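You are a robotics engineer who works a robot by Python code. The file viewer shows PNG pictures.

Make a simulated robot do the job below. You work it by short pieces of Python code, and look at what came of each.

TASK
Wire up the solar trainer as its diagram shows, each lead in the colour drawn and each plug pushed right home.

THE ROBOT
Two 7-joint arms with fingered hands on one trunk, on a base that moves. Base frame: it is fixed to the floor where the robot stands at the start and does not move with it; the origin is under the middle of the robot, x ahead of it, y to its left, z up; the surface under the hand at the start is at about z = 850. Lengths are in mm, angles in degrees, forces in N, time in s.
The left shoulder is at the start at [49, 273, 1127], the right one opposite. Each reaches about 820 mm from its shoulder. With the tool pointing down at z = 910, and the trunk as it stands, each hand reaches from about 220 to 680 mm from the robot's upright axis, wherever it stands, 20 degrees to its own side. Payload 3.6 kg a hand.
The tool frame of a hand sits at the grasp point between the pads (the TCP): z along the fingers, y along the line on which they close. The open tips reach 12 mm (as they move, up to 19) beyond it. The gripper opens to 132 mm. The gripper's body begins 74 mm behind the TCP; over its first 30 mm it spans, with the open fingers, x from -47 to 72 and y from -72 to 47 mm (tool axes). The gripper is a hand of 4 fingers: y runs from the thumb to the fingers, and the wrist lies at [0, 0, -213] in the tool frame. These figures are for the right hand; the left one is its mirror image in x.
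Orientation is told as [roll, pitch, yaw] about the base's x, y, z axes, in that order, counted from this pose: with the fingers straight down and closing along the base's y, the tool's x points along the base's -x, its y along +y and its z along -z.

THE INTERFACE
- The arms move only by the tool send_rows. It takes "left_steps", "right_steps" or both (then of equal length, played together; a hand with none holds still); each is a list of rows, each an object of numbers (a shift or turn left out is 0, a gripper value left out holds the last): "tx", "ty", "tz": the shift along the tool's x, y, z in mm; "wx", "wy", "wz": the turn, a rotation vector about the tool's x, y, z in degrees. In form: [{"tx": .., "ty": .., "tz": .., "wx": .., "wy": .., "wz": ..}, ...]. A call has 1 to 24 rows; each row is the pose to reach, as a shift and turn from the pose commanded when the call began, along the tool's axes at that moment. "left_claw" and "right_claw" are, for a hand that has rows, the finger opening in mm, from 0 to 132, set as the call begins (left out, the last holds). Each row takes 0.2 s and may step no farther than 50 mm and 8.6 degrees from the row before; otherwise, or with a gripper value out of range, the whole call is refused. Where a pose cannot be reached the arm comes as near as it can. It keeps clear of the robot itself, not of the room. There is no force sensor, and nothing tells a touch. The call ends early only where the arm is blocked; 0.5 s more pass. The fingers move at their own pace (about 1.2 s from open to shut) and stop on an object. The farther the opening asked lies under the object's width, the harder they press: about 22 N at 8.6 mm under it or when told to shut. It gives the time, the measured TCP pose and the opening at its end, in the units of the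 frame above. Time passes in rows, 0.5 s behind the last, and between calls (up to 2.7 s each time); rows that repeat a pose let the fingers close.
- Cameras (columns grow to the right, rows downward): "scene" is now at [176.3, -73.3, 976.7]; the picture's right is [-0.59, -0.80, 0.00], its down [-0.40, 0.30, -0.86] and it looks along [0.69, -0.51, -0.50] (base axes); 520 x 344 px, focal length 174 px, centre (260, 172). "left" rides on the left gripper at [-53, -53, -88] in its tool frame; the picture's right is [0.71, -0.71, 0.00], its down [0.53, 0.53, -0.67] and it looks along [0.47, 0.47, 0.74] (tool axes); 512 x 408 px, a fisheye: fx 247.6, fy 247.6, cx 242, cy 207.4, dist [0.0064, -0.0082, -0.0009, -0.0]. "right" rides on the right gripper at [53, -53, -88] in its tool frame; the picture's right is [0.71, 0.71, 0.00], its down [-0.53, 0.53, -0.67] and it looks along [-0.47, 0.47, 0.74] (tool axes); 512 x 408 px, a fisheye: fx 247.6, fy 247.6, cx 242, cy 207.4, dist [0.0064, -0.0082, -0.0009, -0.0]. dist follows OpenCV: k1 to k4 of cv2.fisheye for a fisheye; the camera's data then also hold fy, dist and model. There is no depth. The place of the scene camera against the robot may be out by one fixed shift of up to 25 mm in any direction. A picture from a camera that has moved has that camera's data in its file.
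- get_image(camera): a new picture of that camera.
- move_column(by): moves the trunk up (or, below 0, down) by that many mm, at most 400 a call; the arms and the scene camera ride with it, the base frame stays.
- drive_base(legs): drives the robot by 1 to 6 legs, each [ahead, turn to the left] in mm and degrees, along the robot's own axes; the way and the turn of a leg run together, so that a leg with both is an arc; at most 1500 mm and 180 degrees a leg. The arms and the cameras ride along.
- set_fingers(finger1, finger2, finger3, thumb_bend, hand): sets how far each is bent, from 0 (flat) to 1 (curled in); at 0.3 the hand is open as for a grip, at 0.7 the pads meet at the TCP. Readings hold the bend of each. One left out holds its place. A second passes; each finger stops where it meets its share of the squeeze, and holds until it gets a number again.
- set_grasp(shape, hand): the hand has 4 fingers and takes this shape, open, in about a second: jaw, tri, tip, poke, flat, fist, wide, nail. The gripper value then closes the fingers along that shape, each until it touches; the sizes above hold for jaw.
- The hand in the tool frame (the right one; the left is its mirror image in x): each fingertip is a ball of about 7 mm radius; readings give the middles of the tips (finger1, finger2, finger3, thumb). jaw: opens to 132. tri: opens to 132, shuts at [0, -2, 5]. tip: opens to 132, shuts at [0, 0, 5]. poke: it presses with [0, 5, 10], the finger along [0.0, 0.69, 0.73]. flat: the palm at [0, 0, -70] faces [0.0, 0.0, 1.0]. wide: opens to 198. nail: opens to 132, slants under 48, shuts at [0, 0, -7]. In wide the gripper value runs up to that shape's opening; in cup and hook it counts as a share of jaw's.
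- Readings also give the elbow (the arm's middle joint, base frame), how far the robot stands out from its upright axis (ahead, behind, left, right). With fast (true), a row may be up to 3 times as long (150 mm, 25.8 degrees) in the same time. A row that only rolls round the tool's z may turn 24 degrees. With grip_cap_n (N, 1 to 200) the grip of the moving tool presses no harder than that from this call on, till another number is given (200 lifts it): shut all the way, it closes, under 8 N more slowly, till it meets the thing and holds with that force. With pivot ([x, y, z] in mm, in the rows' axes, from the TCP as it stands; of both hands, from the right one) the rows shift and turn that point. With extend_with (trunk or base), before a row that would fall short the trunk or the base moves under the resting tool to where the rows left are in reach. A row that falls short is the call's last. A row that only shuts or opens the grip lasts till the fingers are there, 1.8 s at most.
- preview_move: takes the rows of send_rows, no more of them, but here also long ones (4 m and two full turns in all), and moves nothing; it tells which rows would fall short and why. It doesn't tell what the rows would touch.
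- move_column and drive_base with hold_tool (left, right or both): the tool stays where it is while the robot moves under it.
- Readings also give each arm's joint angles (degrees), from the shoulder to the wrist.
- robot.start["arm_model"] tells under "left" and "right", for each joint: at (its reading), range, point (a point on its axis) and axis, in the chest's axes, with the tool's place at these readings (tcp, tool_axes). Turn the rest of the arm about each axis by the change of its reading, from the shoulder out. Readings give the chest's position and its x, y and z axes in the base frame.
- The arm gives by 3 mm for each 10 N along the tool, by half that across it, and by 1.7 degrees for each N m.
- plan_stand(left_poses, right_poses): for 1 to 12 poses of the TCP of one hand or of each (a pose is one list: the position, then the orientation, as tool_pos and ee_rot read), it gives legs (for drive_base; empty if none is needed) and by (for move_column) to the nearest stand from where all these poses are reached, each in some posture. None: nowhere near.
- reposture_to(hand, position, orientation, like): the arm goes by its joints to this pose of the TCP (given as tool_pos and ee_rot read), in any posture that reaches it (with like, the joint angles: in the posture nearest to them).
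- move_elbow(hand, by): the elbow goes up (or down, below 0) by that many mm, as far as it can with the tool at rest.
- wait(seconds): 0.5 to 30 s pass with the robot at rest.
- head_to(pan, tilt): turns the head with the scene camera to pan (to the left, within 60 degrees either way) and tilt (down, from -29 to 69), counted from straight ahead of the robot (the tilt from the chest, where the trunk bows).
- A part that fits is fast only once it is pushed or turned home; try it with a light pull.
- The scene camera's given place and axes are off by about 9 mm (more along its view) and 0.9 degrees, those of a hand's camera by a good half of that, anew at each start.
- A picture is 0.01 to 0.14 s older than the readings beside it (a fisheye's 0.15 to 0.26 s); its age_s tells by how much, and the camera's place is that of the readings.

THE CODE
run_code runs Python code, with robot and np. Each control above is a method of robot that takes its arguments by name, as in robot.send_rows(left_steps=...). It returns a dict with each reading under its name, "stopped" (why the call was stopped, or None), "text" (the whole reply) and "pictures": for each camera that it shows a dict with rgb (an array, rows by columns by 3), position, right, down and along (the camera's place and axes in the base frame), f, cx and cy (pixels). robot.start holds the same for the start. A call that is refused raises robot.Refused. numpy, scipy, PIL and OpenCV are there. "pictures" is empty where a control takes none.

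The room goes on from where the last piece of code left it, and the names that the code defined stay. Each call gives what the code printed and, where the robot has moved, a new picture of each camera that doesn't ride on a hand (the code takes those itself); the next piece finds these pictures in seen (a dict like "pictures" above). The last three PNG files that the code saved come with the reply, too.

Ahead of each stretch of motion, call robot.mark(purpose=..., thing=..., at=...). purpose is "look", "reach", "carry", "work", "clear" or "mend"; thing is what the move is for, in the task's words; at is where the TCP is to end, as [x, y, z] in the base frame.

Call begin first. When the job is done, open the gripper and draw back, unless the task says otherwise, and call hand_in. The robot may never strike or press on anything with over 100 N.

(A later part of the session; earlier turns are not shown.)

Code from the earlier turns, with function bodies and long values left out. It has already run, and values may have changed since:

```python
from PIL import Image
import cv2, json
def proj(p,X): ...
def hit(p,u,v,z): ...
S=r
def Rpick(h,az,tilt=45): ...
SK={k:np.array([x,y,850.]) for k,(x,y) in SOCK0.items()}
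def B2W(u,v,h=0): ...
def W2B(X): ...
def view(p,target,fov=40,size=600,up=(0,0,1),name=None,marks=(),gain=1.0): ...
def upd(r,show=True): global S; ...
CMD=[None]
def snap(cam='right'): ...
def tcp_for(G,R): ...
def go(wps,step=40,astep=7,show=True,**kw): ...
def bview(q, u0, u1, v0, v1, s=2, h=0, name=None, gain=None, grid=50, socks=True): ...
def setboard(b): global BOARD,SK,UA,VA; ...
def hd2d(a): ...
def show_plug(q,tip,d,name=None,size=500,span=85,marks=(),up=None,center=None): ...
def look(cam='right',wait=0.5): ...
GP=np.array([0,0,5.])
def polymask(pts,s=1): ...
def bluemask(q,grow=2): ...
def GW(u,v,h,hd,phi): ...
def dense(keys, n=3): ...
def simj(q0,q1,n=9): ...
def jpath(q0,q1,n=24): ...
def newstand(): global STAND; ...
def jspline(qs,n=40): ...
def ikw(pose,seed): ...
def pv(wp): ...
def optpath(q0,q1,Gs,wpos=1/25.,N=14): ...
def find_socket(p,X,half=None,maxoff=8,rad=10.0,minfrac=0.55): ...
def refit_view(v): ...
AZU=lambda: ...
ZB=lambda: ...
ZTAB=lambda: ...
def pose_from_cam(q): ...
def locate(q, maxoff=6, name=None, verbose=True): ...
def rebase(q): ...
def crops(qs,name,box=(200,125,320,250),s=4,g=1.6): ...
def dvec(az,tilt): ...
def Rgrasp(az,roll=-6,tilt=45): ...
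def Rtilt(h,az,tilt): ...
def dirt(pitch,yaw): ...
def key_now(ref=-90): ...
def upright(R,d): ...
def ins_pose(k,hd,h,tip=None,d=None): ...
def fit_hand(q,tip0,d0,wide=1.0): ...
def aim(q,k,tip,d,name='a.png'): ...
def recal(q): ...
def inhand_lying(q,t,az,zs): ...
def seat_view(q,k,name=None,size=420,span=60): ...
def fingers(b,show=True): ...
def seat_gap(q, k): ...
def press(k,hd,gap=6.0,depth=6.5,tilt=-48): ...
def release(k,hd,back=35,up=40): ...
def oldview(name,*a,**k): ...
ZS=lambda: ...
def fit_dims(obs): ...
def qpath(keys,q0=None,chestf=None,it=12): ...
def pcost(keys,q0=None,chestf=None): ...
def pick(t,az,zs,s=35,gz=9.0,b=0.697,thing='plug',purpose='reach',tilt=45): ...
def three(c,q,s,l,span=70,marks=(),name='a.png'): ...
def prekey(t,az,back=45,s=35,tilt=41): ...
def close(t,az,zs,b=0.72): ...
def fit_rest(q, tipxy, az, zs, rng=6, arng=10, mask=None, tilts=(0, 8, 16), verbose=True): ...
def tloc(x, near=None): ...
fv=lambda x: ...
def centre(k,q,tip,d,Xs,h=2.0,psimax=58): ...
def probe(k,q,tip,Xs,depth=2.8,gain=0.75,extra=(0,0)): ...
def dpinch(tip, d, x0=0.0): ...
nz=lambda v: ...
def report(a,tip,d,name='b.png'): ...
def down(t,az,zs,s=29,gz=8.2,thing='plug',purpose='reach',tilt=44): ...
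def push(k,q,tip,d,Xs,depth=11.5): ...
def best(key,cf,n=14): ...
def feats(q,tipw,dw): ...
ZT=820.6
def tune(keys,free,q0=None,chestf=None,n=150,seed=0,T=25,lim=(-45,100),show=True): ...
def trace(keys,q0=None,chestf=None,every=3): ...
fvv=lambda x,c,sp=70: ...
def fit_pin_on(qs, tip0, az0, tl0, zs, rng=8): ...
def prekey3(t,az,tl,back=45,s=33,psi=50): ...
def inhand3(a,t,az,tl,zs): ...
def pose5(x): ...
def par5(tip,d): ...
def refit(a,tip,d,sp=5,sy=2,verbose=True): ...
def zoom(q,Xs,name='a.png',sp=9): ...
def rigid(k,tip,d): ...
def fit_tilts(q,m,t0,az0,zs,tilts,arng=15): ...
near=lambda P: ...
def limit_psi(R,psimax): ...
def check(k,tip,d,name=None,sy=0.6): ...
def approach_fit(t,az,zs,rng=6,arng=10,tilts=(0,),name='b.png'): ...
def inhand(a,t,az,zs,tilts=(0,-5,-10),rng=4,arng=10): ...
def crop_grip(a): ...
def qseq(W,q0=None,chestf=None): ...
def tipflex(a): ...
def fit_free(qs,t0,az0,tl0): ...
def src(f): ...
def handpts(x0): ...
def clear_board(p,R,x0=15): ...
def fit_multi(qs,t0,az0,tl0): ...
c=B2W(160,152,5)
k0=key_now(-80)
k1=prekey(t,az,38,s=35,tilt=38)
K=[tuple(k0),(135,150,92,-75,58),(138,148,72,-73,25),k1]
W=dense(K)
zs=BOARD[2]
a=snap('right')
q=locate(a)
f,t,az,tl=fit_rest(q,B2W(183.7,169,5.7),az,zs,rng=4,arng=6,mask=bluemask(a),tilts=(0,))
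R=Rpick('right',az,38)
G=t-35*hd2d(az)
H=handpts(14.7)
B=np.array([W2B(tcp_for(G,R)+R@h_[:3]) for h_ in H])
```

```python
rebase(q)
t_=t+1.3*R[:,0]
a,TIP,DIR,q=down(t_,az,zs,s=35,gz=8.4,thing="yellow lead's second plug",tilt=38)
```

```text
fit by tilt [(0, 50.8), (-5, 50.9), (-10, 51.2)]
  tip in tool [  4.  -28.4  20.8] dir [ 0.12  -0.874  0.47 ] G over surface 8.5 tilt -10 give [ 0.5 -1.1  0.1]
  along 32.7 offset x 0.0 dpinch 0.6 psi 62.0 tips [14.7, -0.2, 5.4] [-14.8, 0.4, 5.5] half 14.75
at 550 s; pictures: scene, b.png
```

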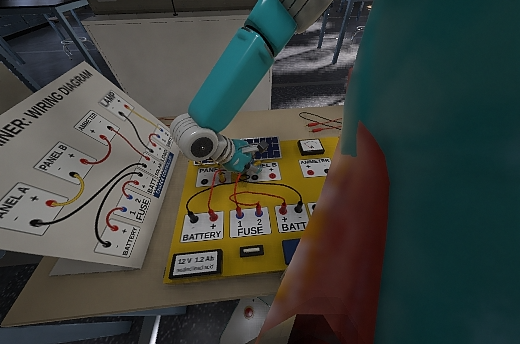

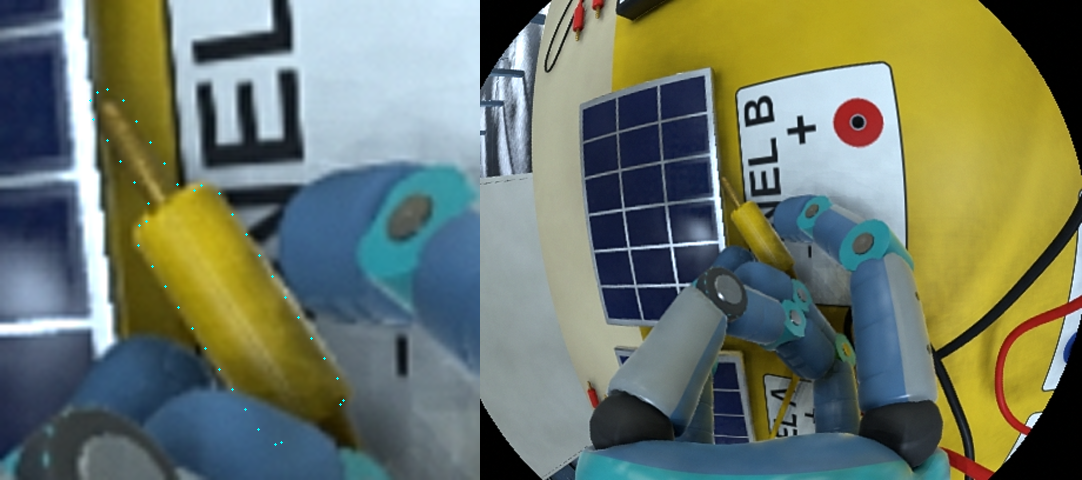

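```python
k0=key_now(-72); print(np.round(k0,1))
for hd_ in (-65,-78,-90,-100,-112):
    K=[tuple(k0),(158,145,25,-73,12),(158,130,55,(hd_-73)/2,50),(153,110,50,hd_,97)]
    qs,es=qpath(K); print(hd_,round(pcost(K),1),qs[:,5].round(),qs[-1].round(),es.max().round(1))
```

```text
[157.6 149.4   8.4 -72.    7. ]
-65 50.1 [-88. -85. -80. -74. -67. -59. -50. -40. -31. -20. -13. -19. -28. -37.] [   3.   65.  -51.   88.  138.  -37. -115.] 0.2
-78 271.6 [-88. -85. -80. -74. -67. -59. -51. -41. -32. -21.  -9.   8.  21.  31.] [  41.   70. -116.   95.   57.   31.   -8.] 0.2
-90 130.0 [-88. -85. -80. -75. -69. -63. -55. -47. -39. -30. -21. -13.  -5.   4.
  12.] [  3.  71. -66. 100.  33.  12.   7.] 0.1
-100 78.4 [-88. -85. -80. -75. -69. -63. -56. -48. -40. -32. -25. -18. -11.  -5.
   3.] [-14.  63. -44. 104.   9.   3.  28.] 0.1
-112 43.2 [-88. -85. -81. -76. -71. -65. -59. -53. -46. -39. -34. -28. -24. -19.
 -14.  -7.] [-23.  55. -35. 108. -15.  -7.  49.] 0.1
at 550 s; pictures: none, as the robot has not moved
```

```python
fingers(0.70)
a=look(wait=0); TIP,DIR=refit(a,*pose5(np.array([35,1.0,0,52,0.]))); report(a,TIP,DIR)
K=[tuple(k0),(158,145,25,-71,12),(158,130,55,-62,52),(153,110,50,-62,97)]
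qs,es=qpath(K); print(qs[:,5].round(),qs[-1].round(),es.max().round(1))
```

```text
tips [8.3, 0.2, 7.3] [-13.6, -0.2, 7.5]
  refit along,delta,x,psi,yaw [40.   0.  -0.4 50.1 -0.8] tip [ -0.9 -30.7  30.7] score 44.9
  along 40.0 offset x -0.4 dpinch -0.7 psi 50.0 tips [8.3, 0.2, 7.3] [-13.6, -0.2, 7.5] half 10.95
[-88. -85. -80. -75. -68. -61. -53. -45. -36. -27. -19. -18. -24. -31.
 -40.] [   5.   65.  -54.   87.  138.  -40. -116.] 0.2
at 551 s; pictures: scene, b.png
```

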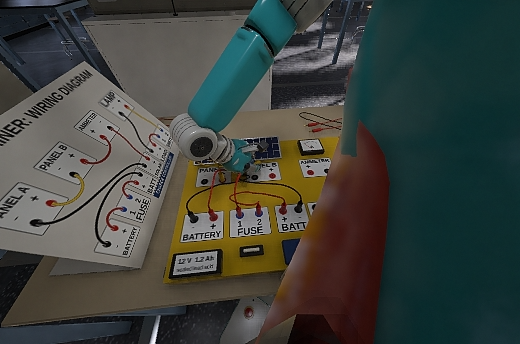

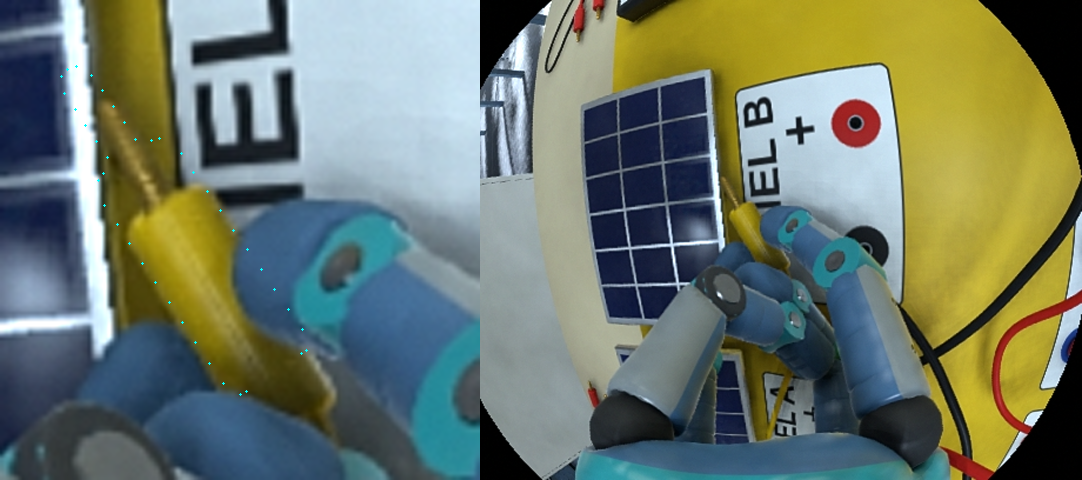

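```python
k='B-'; hd=-62; AG=a
TIP,DIR,q=inhand(a,t,az,zs,tilts=(0,),rng=3,arng=6); print(par5(TIP,DIR).round(1))
p_,R=ins_pose(k,hd,14); R=limit_psi(R,55); p_=SK[k]+[0,0,14]-R@TIP
W=dense([tuple(k0),(158,145,25,-71,12),(158,130,55,-62,52),(154,112,54,-62,90)])+[(p_,R)]
robot.mark(purpose="carry",thing="yellow lead's second plug to PANEL B -",at=list(p_.round()))
go(W,step=25,astep=7.5,show=False)
a,q,t1,d1,Xs=check(k,TIP,DIR); print(par5(t1,d1).round(1))
```

```text
fit by tilt [(0, 45.0)]
  tip in tool [ -2.9 -24.2  29.5] dir [ 0.005 -0.785  0.62 ] G over surface 9.9 tilt 0 give [-0.6 -0.6  1.5]
  along 34.2 offset x -3.0 dpinch -1.4 psi 52.0 tips [8.3, 0.2, 7.3] [-13.6, -0.2, 7.5] half 10.95
[34.2  4.2 -3.  51.7  0.3]
located by 2 sockets: shift [-0.3 -0.5 -0.4] rot [ 0.01  0.02 -0.  ] rms 0.03
  refit along,delta,x,psi,yaw [35.9 -0.7 -0.  49.1  0.2] tip [  0.1 -27.6  28. ] score 38.1
pin - hole [-1.31 -5.37 11.69] lean [-1.2  2.1]
  tips [6.6, -0.1, 4.7] [-8.8, 0.4, 5.4] camera [272. 140.  59.] q [6.4, 66.8, -56.4, 87.7, 141.1, -38.2, -118.6]
[35.9 -0.7 -0.  49.1  0.2]
at 555 s; pictures: scene, b.png
```

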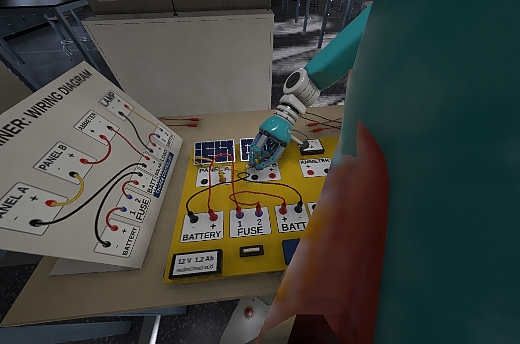

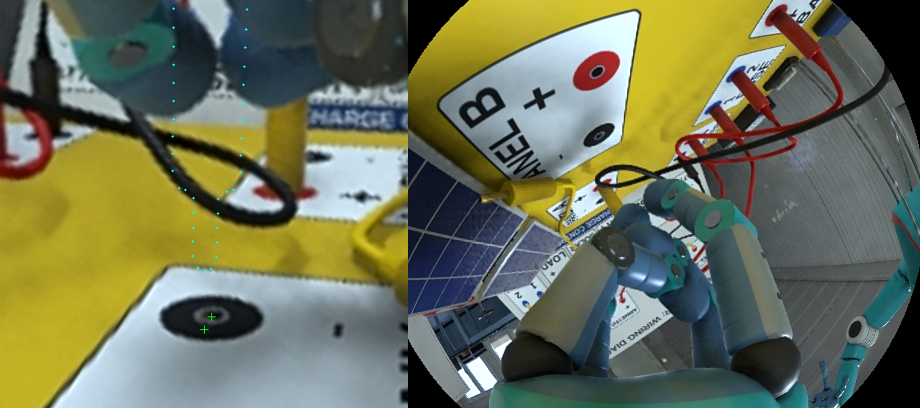

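```python
rebase(q); ql=locate(snap('left')); s_=snap('scene')
c=B2W(175,160,8); im,vq=view(q,c,fvv(q,c,45),600,gain=1.5)
im2=view(s_,c,fvv(s_,c,70),600,gain=1.5)[0]
Image.fromarray(np.hstack([im,im2])).save('a.png'); print(W2B(q['position']).round(1))
```

```text
located by 7 sockets: shift [-0.  -0.5  0.4] rot [-0.01  0.11  0.11] rms 0.05
[272.4 140.3  59.1]
at 555 s; pictures: a.png
```

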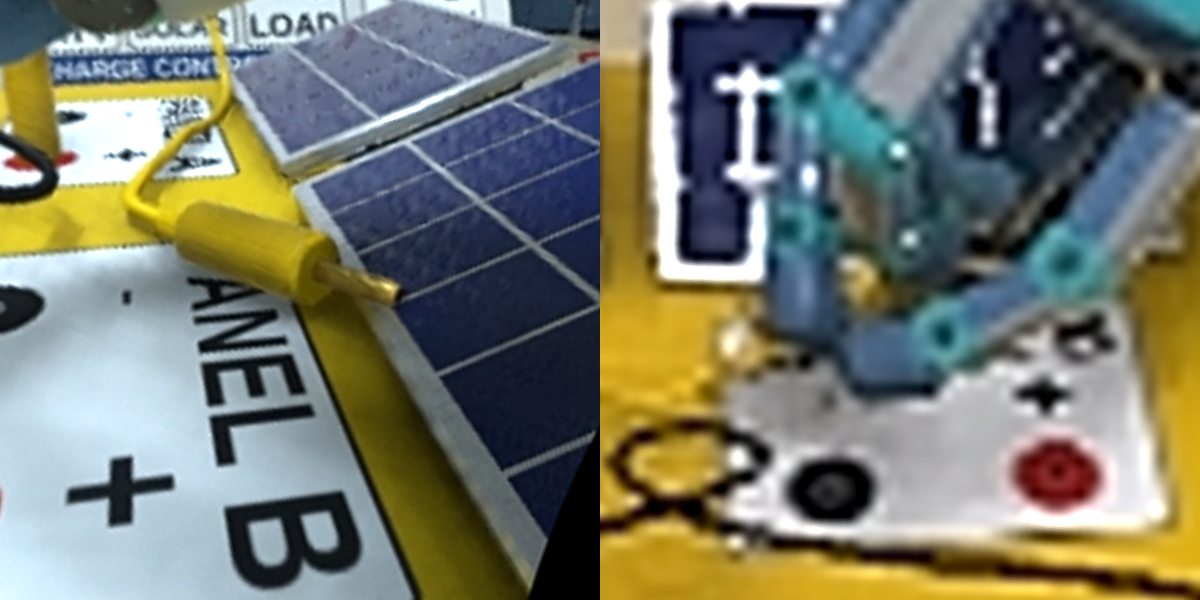

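```python
for nm,(u,v),hs in (('tip',(402,295),(9,11,13)),('front',(317,270),(8,9.5,11)),('tail',(188,231),(5.7,))):
    print(nm,[(h_,W2B(hit(vq,u,v,zs+h_))[:2].round(1).tolist()) for h_ in hs])
t0=hit(vq,402,295,zs+11.3); tb=hit(vq,188,231,zs+5.7); dd=t0-tb; print(np.linalg.norm(dd),np.degrees(np.arctan2(dd[1],dd[0]))-AZU())
t3,az3,tl3=fit_multi([(q,bluemask(a),1)],t0,np.degrees(np.arctan2(dd[1],dd[0])),-7)
show_plug(q,t3,dvec(az3,tl3),name='b.png',size=500)
```

```text
tip [(9, [178.3, 174.8]), (11, [182.1, 173.5]), (13, [185.8, 172.1])]
front [(8, [165.1, 164.8]), (9.5, [168.2, 164.1]), (11, [171.4, 163.4])]
tail [(5.7, [138.1, 145.6])]
52.750687929780476 31.76425511460492
  multi: tip [182.3 171.9  11.1] heading 31.9 tilt -4.6 s33 [154.4 154.6   8.5] score 57.7
at 555 s; pictures: b.png
```

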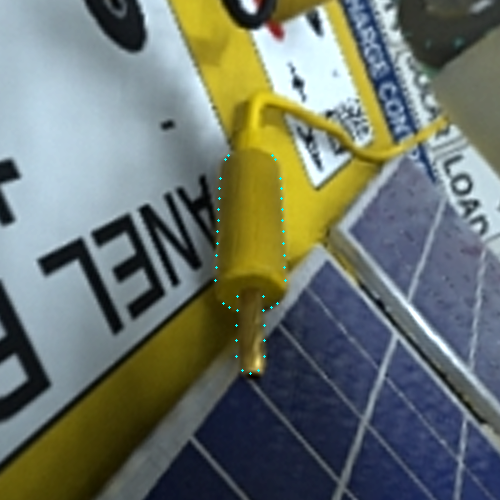

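```python
t,az,tl=t3,az3,-6; azh=az+6
R=Rpick('right',azh,41); G=t-36*dvec(az,tl)
k0=key_now(-62); k1=(*W2B(G-30*R[:,2]),azh,4)
K=[tuple(k0),(150,125,70,-62,62),(142,138,62,-64,25),k1]
qs,es=qpath(K); print(qs[:,5].round(),qs[-1].round(),es.max().round(1))
W=dense(K); robot.mark(purpose="mend",thing="yellow lead's second plug",at=list(tcp_for(G,R).round()))
upd(robot.set_fingers(finger1=0.645,finger3=0.662,hand='right'),False)
go(W,step=25,astep=7.5,show=False)
a=look(); q=locate(a); rebase(q); print(S['right_fingertips'],S['right_joint angles'])
Q2=q; t4,az4,tl4=fit_multi([(q,bluemask(a),1)],t,az,tl)
Image.fromarray(np.hstack([show_plug(q,t4,dvec(az4,tl4),size=450),show_plug(q,t,dvec(az,tl),size=450),cv2.resize(a['rgb'],(565,450))])).save('b.png')
```

```text
[-45. -38. -33. -31. -34. -41. -49. -58. -66. -74. -82. -88. -93. -97.
 -99.] [ 44.  36. -87.  84.  50. -99.  -5.] 0.3
located by 2 sockets: shift [-0.2 -0.1  0.5] rot [0.02 0.   0.02] rms 0.03
[[17.0, -0.3, 5.8], [-0.3, -5.3, -21.7], [-13.7, -0.5, 5.0], [-0.1, 23.2, -38.6]] [54.8, 34.7, -104.0, 84.0, 62.5, -89.2, 1.8]
  multi: tip [180.4 181.3  -3.4] heading 39.9 tilt 12.2 s33 [155.6 160.6   3.5] score 58.4
at 559 s; pictures: scene, b.png
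```

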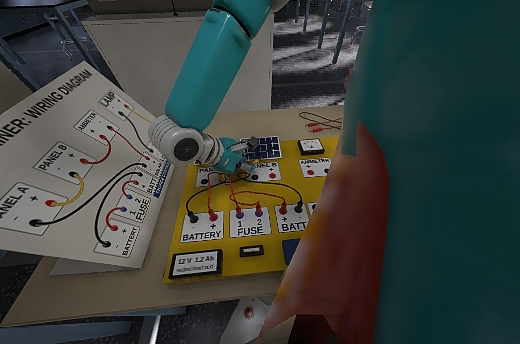

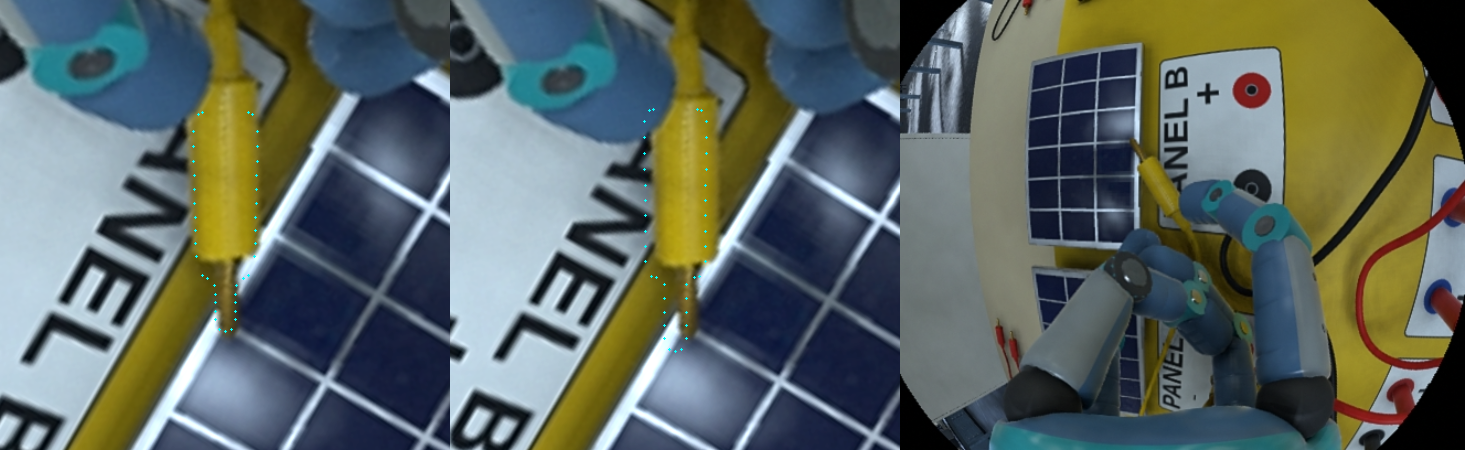

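```python
m=bluemask(a); ims=[]
for tl_ in (-3,-6,-9):
    f,t4,az4,_=fit_rest(q,B2W(179,172,5.7),az,zs,rng=4,arng=5,mask=m,tilts=(tl_,),verbose=False)
    d4=dvec(az4,tl_); print(tl_,round(f,1),W2B(t4).round(1),round(az4-AZU(),1),'s36',W2B(t4-36*d4).round(1),'px in first view',proj(vq,t4).round(),proj(vq,t4-16*d4).round(),proj(vq,t4-46.4*d4).round())
    ims.append(show_plug(q,t4,d4,size=450))
Image.fromarray(np.hstack(ims)).save('b.png')
bview(q,120,200,130,190,s=10,h=7,name='a.png',grid=10)
```

```text
-3 59.2 [178.6 173.4   8.1] 33.1 s36 [148.4 153.7   6.2] px in first view [393. 302.] [316. 274.] [201. 233.]
-6 58.9 [179.2 172.9  10.5] 32.3 s36 [148.9 153.7   6.7] px in first view [392. 290.] [315. 267.] [202. 234.]
-9 58.3 [179.2 171.4  12.9] 30.8 s36 [148.7 153.2   7.3] px in first view [383. 276.] [309. 259.] [201. 234.]
at 559 s; pictures: b.png, a.png
```

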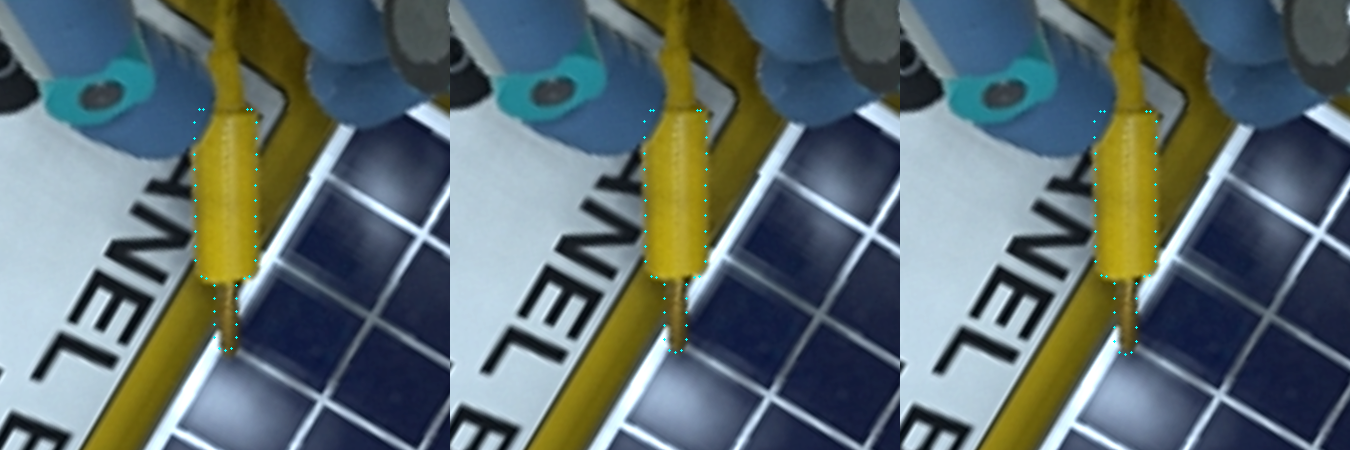

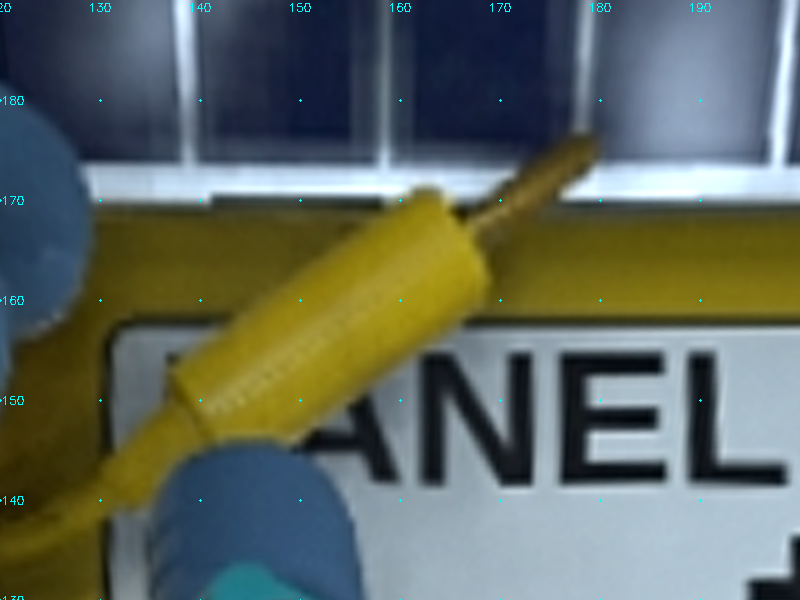

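```python
tl=-5.5; az=AZU()+32.4; t=B2W(179.2,173.0,10.2); d=dvec(az,tl)
R=Rpick('right',azh,41); G=t-36.5*d+1.2*R[:,0]; G[2]=zs+6.9
go([(tcp_for(G+[0,0,5],R)-9*R[:,2],R),(tcp_for(G,R),R)],step=10,show=False)
a=look(); TIP,DIR,q=inhand(a,t,az,zs,tilts=(-5.5,),rng=2,arng=5); print(par5(TIP,DIR).round(1))
```

```text
fit by tilt [(-5.5, 57.8)]
  tip in tool [  1.9 -27.6  28.2] dir [ 0.082 -0.808  0.584] G over surface 9.3 tilt -5.5 give [ 0.5 -0.1  2.4]
  along 36.0 offset x -1.1 dpinch 0.6 psi 54.0 tips [16.3, -0.3, 4.5] [-13.7, -0.5, 5.0] half 15.0
[36.1  2.6 -1.1 54.2  4.7]
at 561 s; pictures: scene, b.png
```

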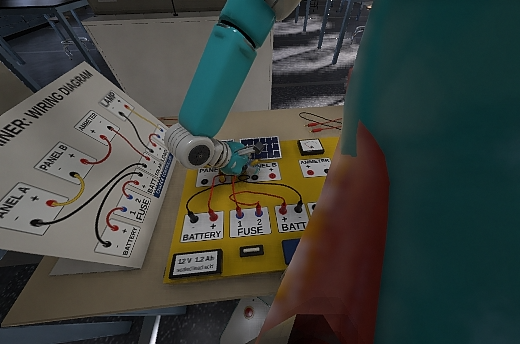

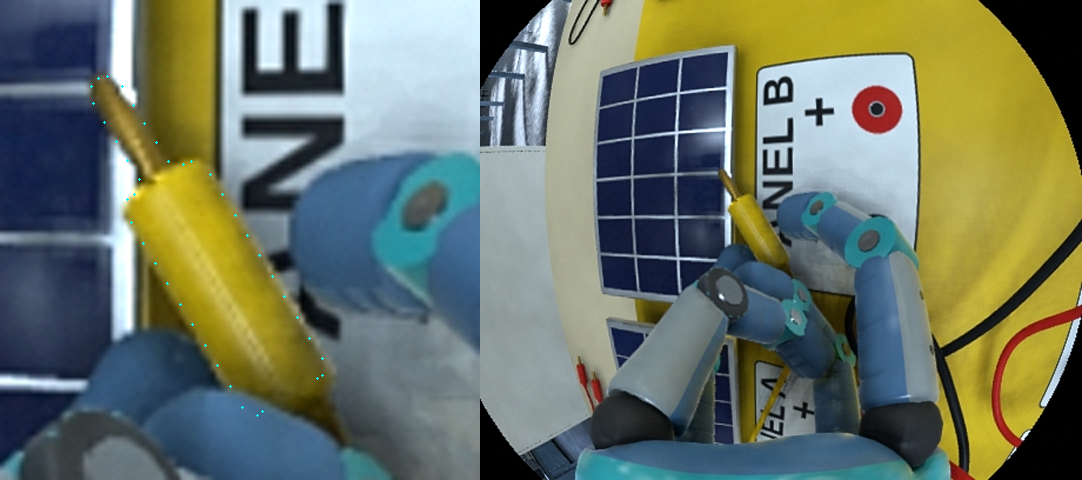

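```python
print(S['right_fingertips'])
p_,R=CMD[0]; go([(p_+[0,0,1.6],R)],step=3,show=False)
fingers(0.705)
a=look(wait=0); TIP,DIR,q=inhand(a,t,az,zs,tilts=(-5.5,-9),rng=2,arng=5); print(par5(TIP,DIR).round(1))
```

```text
[[16.3, -0.3, 4.5], [0.3, -4.7, -22.2], [-13.7, -0.5, 5.0], [-0.2, 23.3, -38.1]]
  tips [12.7, 1.2, 5.4] [-10.3, -0.3, 6.2]
  fit by tilt [(-5.5, 48.9), (-9, 46.0)]
  tip in tool [  6.1 -27.2  27.5] dir [ 0.122 -0.806  0.579] G over surface 9.1 tilt -5.5 give [ 0.2 -0.4  0.6]
  along 35.7 offset x 1.8 dpinch 6.0 psi 54.0 tips [12.7, 1.2, 5.4] [-10.3, -0.3, 6.2] half 11.5
[35.5  2.4  1.8 54.3  7. ]
at 563 s; pictures: scene, b.png
```

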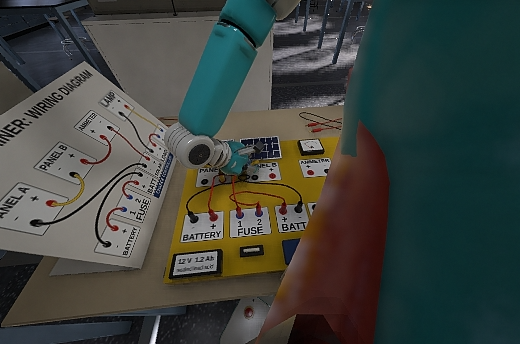

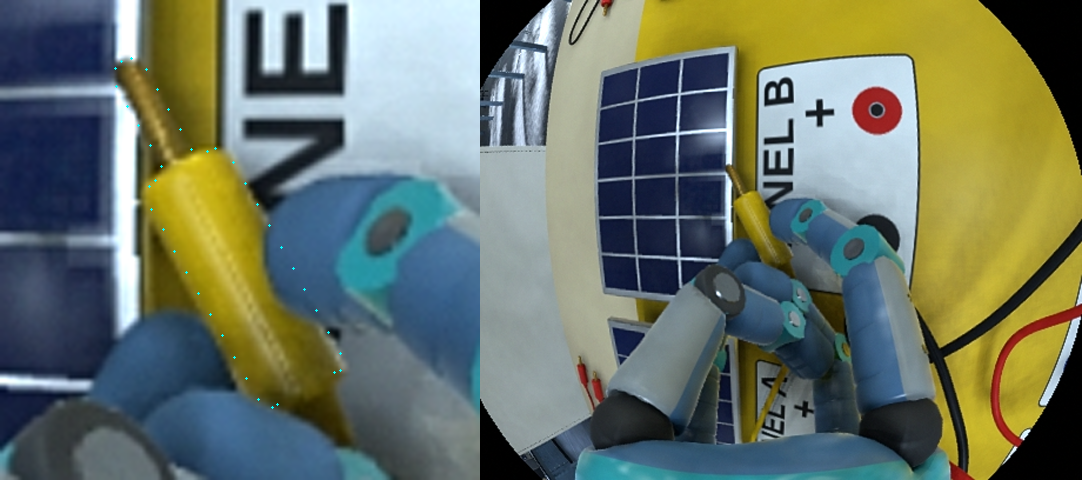

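```python
p_,R=CMD[0]; go([(p_+[0,0,1.0],R)],step=3,show=False)
fingers(0.705)
a=look(wait=0); TIP,DIR,q=inhand(a,t,az,zs,tilts=(-5.5,-9),rng=2,arng=5); print(par5(TIP,DIR).round(1))
```

```text
tips [13.0, -0.3, 7.4] [-7.2, -0.2, 4.7]
  fit by tilt [(-5.5, 53.9), (-9, 52.1)]
  tip in tool [  4.2 -26.5  29.1] dir [ 0.051 -0.81   0.584] G over surface 10.8 tilt -5.5 give [0.7 0.8 1.2]
  along 35.8 offset x 2.4 dpinch 9.0 psi 54.0 tips [13.0, -0.3, 7.4] [-7.2, -0.2, 4.7] half 10.1
[35.6  4.1  2.4 54.2  2.9]
at 564 s; pictures: scene, b.png
```

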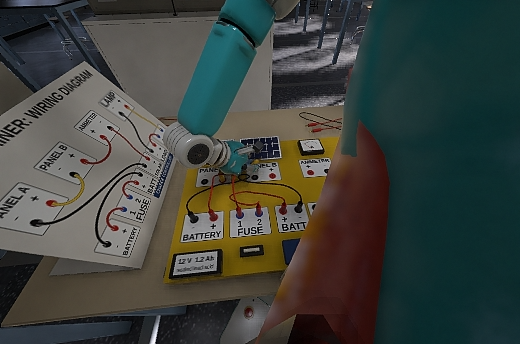

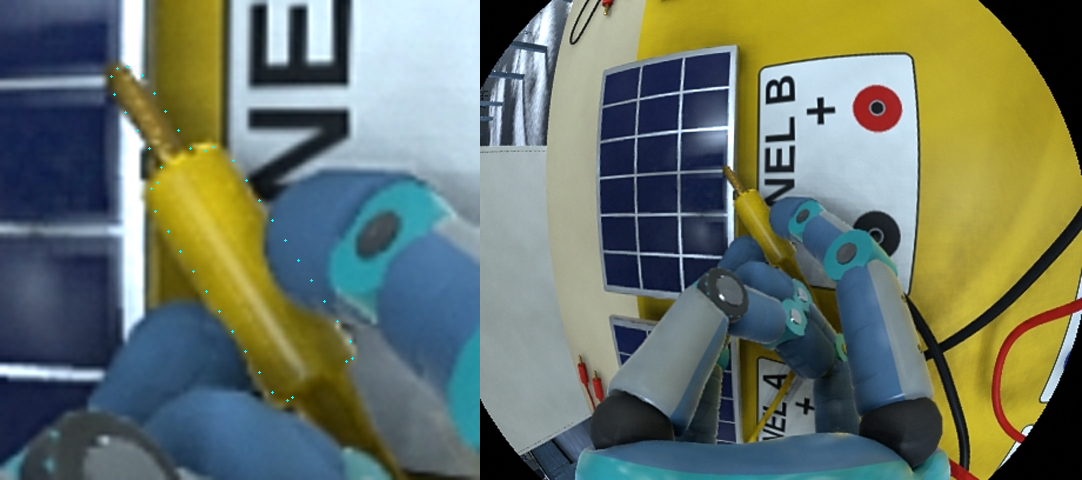

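```python
p_,R=CMD[0]
sh=20*UA-13*VA
go([(p_+sh+[0,0,0.3],R)],step=8,show=False)
a=look(wait=0); q=locate(a)
fingers(0.648)
t=t+sh; t[2]=zs+5.7
a=look(wait=0); q=locate(a); rebase(q)
f,t,az,tl=fit_rest(q,t,az+3,zs,rng=6,arng=10,mask=bluemask(a),tilts=(0,)); print(W2B(t).round(1),round(az-AZU(),1))
pos,Rr=pose_from_cam(q); TIP,DIR=Rr.T@(t-pos),Rr.T@dvec(az,0); print(par5(TIP,DIR).round(1),W2B(pos+Rr@GP).round(1)); report(a,TIP,DIR)
```

```text
located by 1 sockets: shift [-0.2  0.6 -0.1] rot [-0.01  0.01  0.01] rms 0.01
  tips [16.5, 0.0, 6.2] [-15.9, -0.6, 4.0]
located by 2 sockets: shift [ 0.1 -0.6  0.2] rot [ 0.01 -0.   -0.04] rms 0.04
  fit by tilt [(0, 52.3)]
[197.7 163.8   5.7] 36.7
[36.6  3.3 -2.1 48.8  1.2] [169.6 140.3   9. ]
  along 36.5 offset x -2.1 dpinch -0.6 psi 49.0 tips [16.5, 0.0, 6.2] [-15.9, -0.6, 4.0] half 16.2
at 567 s; pictures: scene, b.png
```

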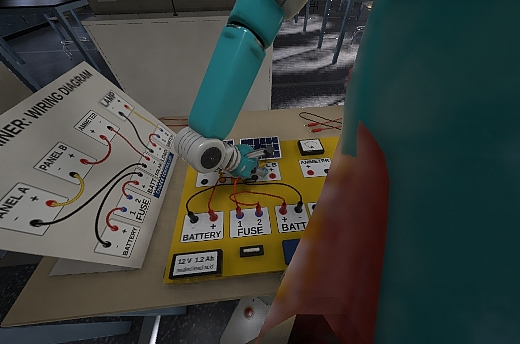

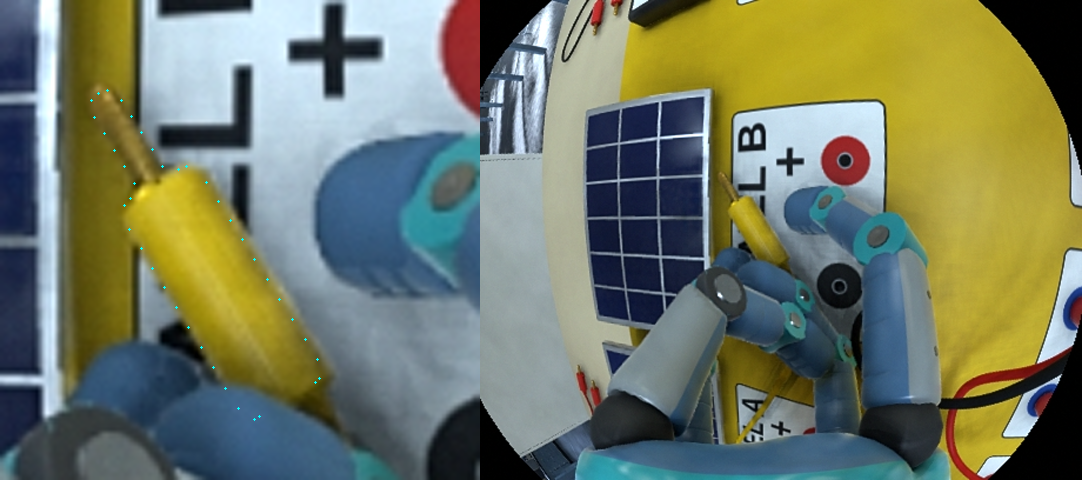

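```python
k0=key_now(-68); G=t-29*hd2d(az); b=W2B(G)
K=[tuple(k0),(*(0.5*(b[:2]+np.array(k0[:2]))),11.5,az,22),(b[0],b[1],9.0,az,43)]
W=dense(K)+[GW(b[0],b[1],6.0,az,43)]
print(qseq(W)[-1].round())
go(W,step=6,astep=7,show=False)
a=look(); TIP,DIR,q=inhand(a,t,az,zs,tilts=(0,),rng=2,arng=5); print(par5(TIP,DIR).round(1))
```

```text
[  45.   62. -100.  102.   51.  -45.   -4.    0.]
  fit by tilt [(0, 41.5)]
  tip in tool [ -4.  -24.    7.3] dir [-0.131 -0.991  0.03 ] G over surface 7.2 tilt 0 give [-0.4  0.4  1.2]
  along 24.4 offset x -0.8 dpinch 0.4 psi 88.0 tips [15.6, 0.2, 5.0] [-17.6, -0.2, 5.6] half 16.6
[24.3  1.5 -0.8 88.2 -7.6]
at 570 s; pictures: scene, b.png
```

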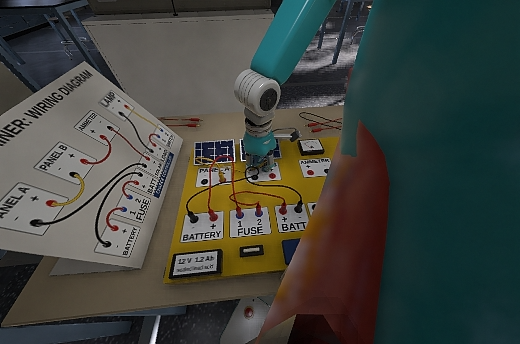

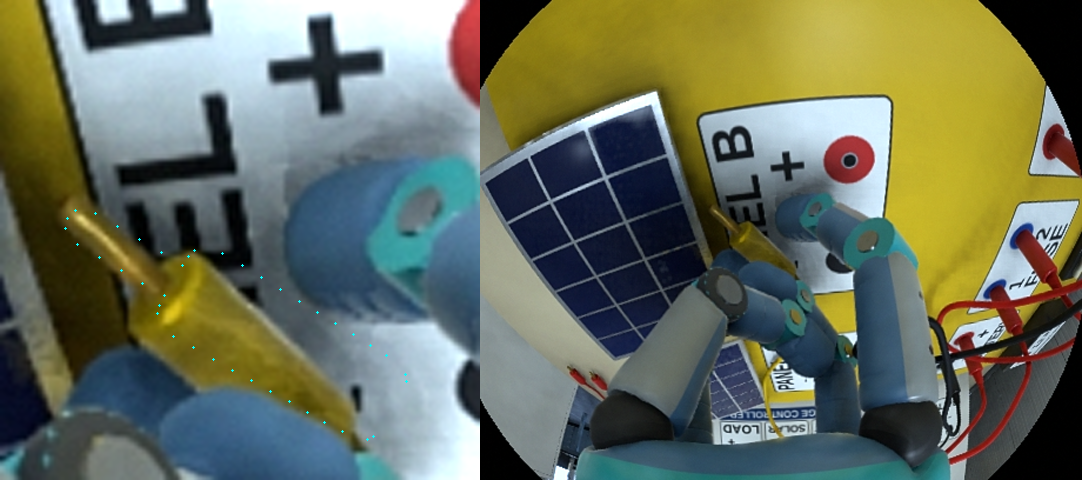

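```python
f,t2,az2,tl=fit_rest(q,t,az,zs,rng=6,arng=15,mask=bluemask(a),tilts=(0,)); print(W2B(t2).round(1),round(az2-AZU(),1))
pos,Rr=pose_from_cam(q); TIP,DIR=Rr.T@(t2-pos),Rr.T@dvec(az2,0); print(par5(TIP,DIR).round(1),W2B(pos+Rr@GP).round(1)); report(a,TIP,DIR)
```

```text
fit by tilt [(0, 46.1)]
[192.8 163.6   5.7] 33.1
[25.6  1.6 -4.5 88.3  3.7] [174.1 146.    7.2]
  along 25.3 offset x -4.5 dpinch -5.8 psi 88.0 tips [15.6, 0.2, 5.0] [-17.6, -0.2, 5.6] half 16.6
at 570 s; pictures: b.png
```

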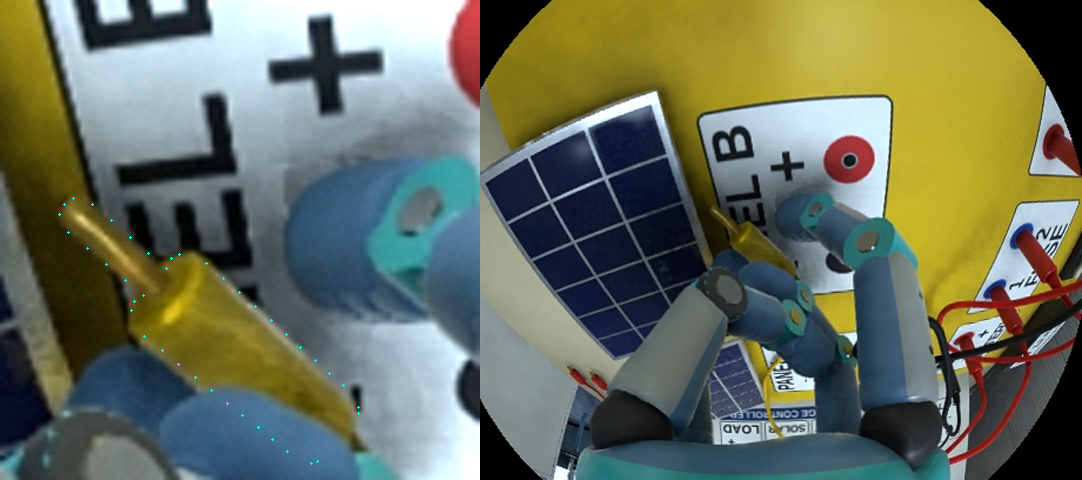

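```python
p_,R=CMD[0]; t,az=t2,az2
go([(p_-4*hd2d(az)-1.0*R[:,0]+[0,0,0.8],R)],step=4,show=False)
fingers(0.672); fingers(0.692)
a=look(wait=0); q=locate(a)
f,t2,az2,tl=fit_rest(q,t+3*R[:,0],az,zs,rng=4,arng=10,mask=bluemask(a),tilts=(0,)); print(W2B(t2).round(1),round(az2-AZU(),1))
pos,Rr=pose_from_cam(q); TIP,DIR=Rr.T@(t2-pos),Rr.T@dvec(az2,0); print(par5(TIP,DIR).round(1),W2B(pos+Rr@GP).round(1),(pos-CMD[0][0]).round(1)); report(a,TIP,DIR)
```

```text
tips [9.1, -0.7, 3.8] [-15.4, 0.6, 5.1]
  tips [10.0, -0.2, 7.1] [-11.1, -0.1, 7.0]
located by 1 sockets: shift [ 0.1 -0.2 -0.1] rot [ 0.01 -0.   -0.  ] rms 0.0
  fit by tilt [(0, 46.0)]
[193.6 161.6   5.7] 33.3
[29.2  3.5 -0.1 88.1  3.5] [169.3 145.5   9.2] [0.6 1.  2.4]
  along 29.2 offset x -0.1 dpinch 3.3 psi 88.0 tips [10.0, -0.2, 7.1] [-11.1, -0.1, 7.0] half 10.55
at 573 s; pictures: scene, b.png
```

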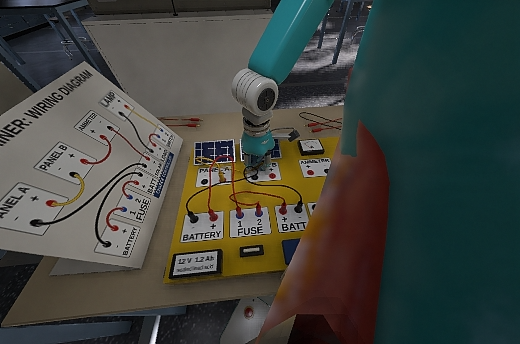

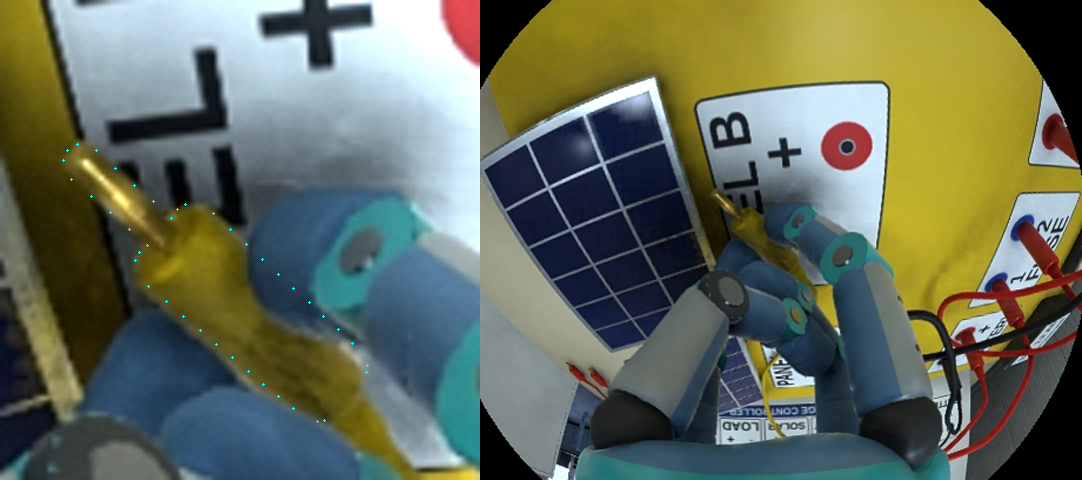

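```python
PP=np.array([-0.5,0,7.0]); t,az=t2,az2
p_,R=CMD[0]; X0=p_+R@PP; azh=key_now(-68)[3]
W=[]
for tilt_,h_ in ((9,6.6),(16,7.4),(23,7.9),(30,8.2),(37,8.2),(44,8.2)):
    R_=Rpick('right',azh,tilt_); W.append((np.r_[X0[:2],zs+h_]-R_@PP,R_))
robot.mark(purpose="reach",thing="yellow lead's second plug: seat it in the pinch",at=list(W[-1][0].round()))
go(W,step=6,astep=7,show=False)
a=look(); q=locate(a); pos,Rr=pose_from_cam(q); print('give',(pos-CMD[0][0]).round(1),'pinch height',((pos+Rr@PP)[2]-zs).round(1),S['right_fingertips'])
m=bluemask(a)
for tl_ in (0,-6,-12,-18):
    f,t2,az2,_=fit_rest(q,t,az,zs,rng=4,arng=10,mask=m,tilts=(tl_,),verbose=False); tp_,dr_=Rr.T@(t2-pos),Rr.T@dvec(az2,tl_); print(tl_,round(f,1),par5(tp_,dr_).round(1))
TIP,DIR=refit(a,*pose5(np.array([29,2.5,0,55,2.]))); report(a,TIP,DIR)
```

```text
located by 1 sockets: shift [-0.2  0.3 -0.1] rot [-0.01  0.01  0.  ] rms 0.0
give [0.  0.1 0.9] pinch height 9.1 [[8.5, -0.3, 5.0], [-0.3, -2.9, -20.1], [-10.8, 0.1, 5.6], [0.0, 23.8, -36.8]]
0 39.4 [30.6  4.9 -1.5 46.   5. ]
-6 39.7 [29.9  3.2 -0.6 52.1  8.3]
-12 39.3 [30.2  1.6  0.4 58.4 12.5]
-18 37.1 [30.1  0.1  1.3 64.3  8.8]
  refit along,delta,x,psi,yaw [30.1  2.9 -0.1 46.2  3.8] tip [  1.9 -19.7  27.9] score 37.2
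  along 30.1 offset x -0.1 dpinch 2.7 psi 46.0 tips [8.5, -0.3, 5.0] [-10.8, 0.1, 5.6] half 9.65
at 576 s; pictures: scene, b.png
```

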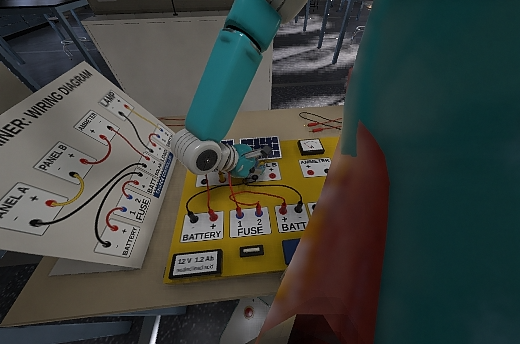

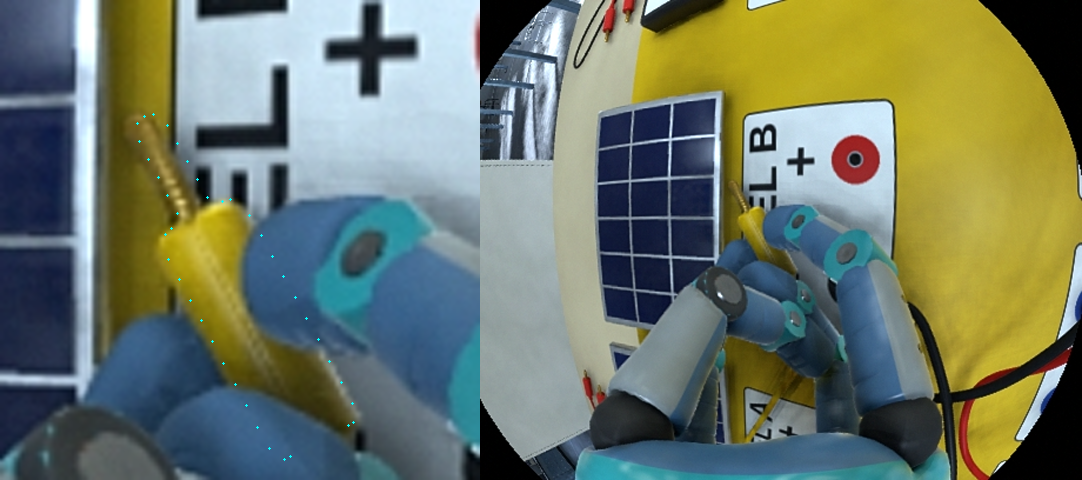

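```python
fingers(0.66)
a=look(wait=0); q=locate(a)
f,t,az,_=fit_rest(q,t,az,zs,rng=4,arng=10,mask=bluemask(a),tilts=(0,)); print(W2B(t).round(1),round(az-AZU(),1))
R=Rpick('right',az,35); G=t-32*hd2d(az); G[2]=zs+6.0
robot.mark(purpose="mend",thing="yellow lead's second plug",at=list(tcp_for(G,R).round()))
go([(tcp_for(G,R),R)],step=3,astep=5,show=False)
a=look(); TIP,DIR,q=inhand(a,t,az,zs,tilts=(0,),rng=4,arng=10); print(par5(TIP,DIR).round(1),S['right_fingertips'])
```

```text
tips [13.3, -0.9, 5.6] [-12.8, -0.3, 5.7]
located by 1 sockets: shift [-0.2  0.3 -0.1] rot [-0.01  0.01  0.  ] rms 0.0
  fit by tilt [(0, 47.4)]
[195.9 160.    5.7] 30.6
  fit by tilt [(0, 47.5)]
  tip in tool [ -1.  -24.3  25.2] dir [ 0.024 -0.817  0.576] G over surface 8.2 tilt 0 give [-0.1  0.6  2.2]
  along 31.5 offset x -1.7 dpinch -0.7 psi 55.0 tips [13.3, -0.9, 5.6] [-13.6, 0.1, 4.7] half 13.45
[31.5  2.6 -1.7 54.8  1.3] [[13.3, -0.9, 5.6], [-0.2, -3.5, -20.3], [-13.6, 0.1, 4.7], [0.0, 23.8, -36.8]]
at 579 s; pictures: scene, b.png
```

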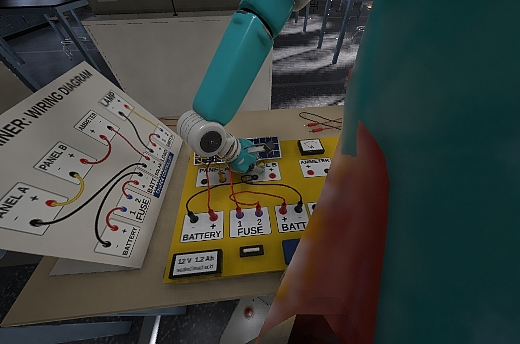

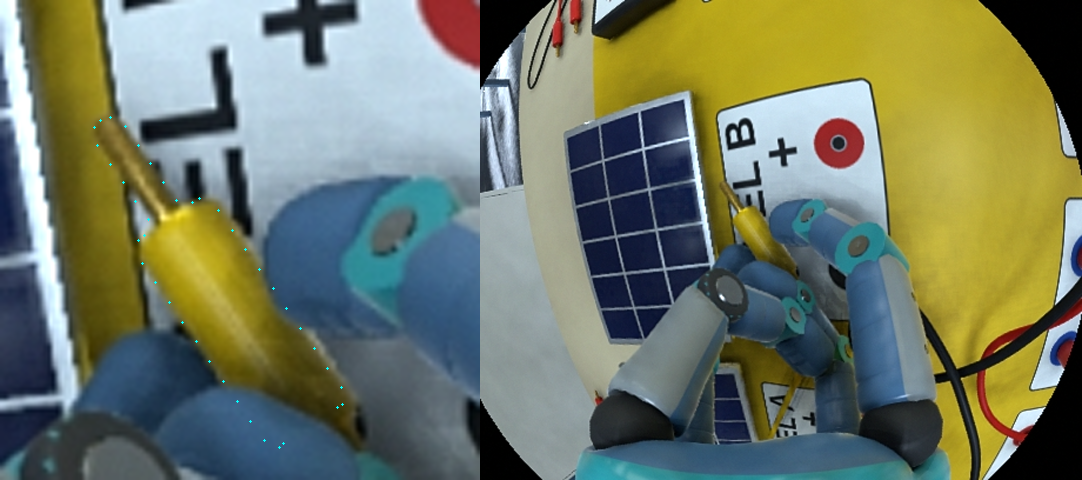

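```python
p_,R=CMD[0]; go([(p_+[0,0,1.2]-0.8*R[:,0],R)],step=3,show=False)
fingers(0.692)
a=look(wait=0); TIP,DIR,q=inhand(a,t,az,zs,tilts=(0,),rng=4,arng=10); print(par5(TIP,DIR).round(1),S['right_fingertips'])
```

```text
tips [12.1, 0.0, 5.7] [-11.2, -0.3, 6.1]
  fit by tilt [(0, 49.0)]
  tip in tool [ -0.2 -24.3  24.8] dir [-0.021 -0.818  0.575] G over surface 8.0 tilt 0 give [-0.3  1.   0.8]
  along 31.2 offset x 0.5 dpinch 3.3 psi 55.0 tips [12.1, 0.0, 5.7] [-11.2, -0.3, 6.1] half 11.65
[31.3  2.3  0.5 54.9 -1.2] [[12.1, 0.0, 5.7], [-0.2, -3.5, -20.3], [-11.2, -0.3, 6.1], [0.0, 23.8, -36.8]]
at 582 s; pictures: scene, b.png
```

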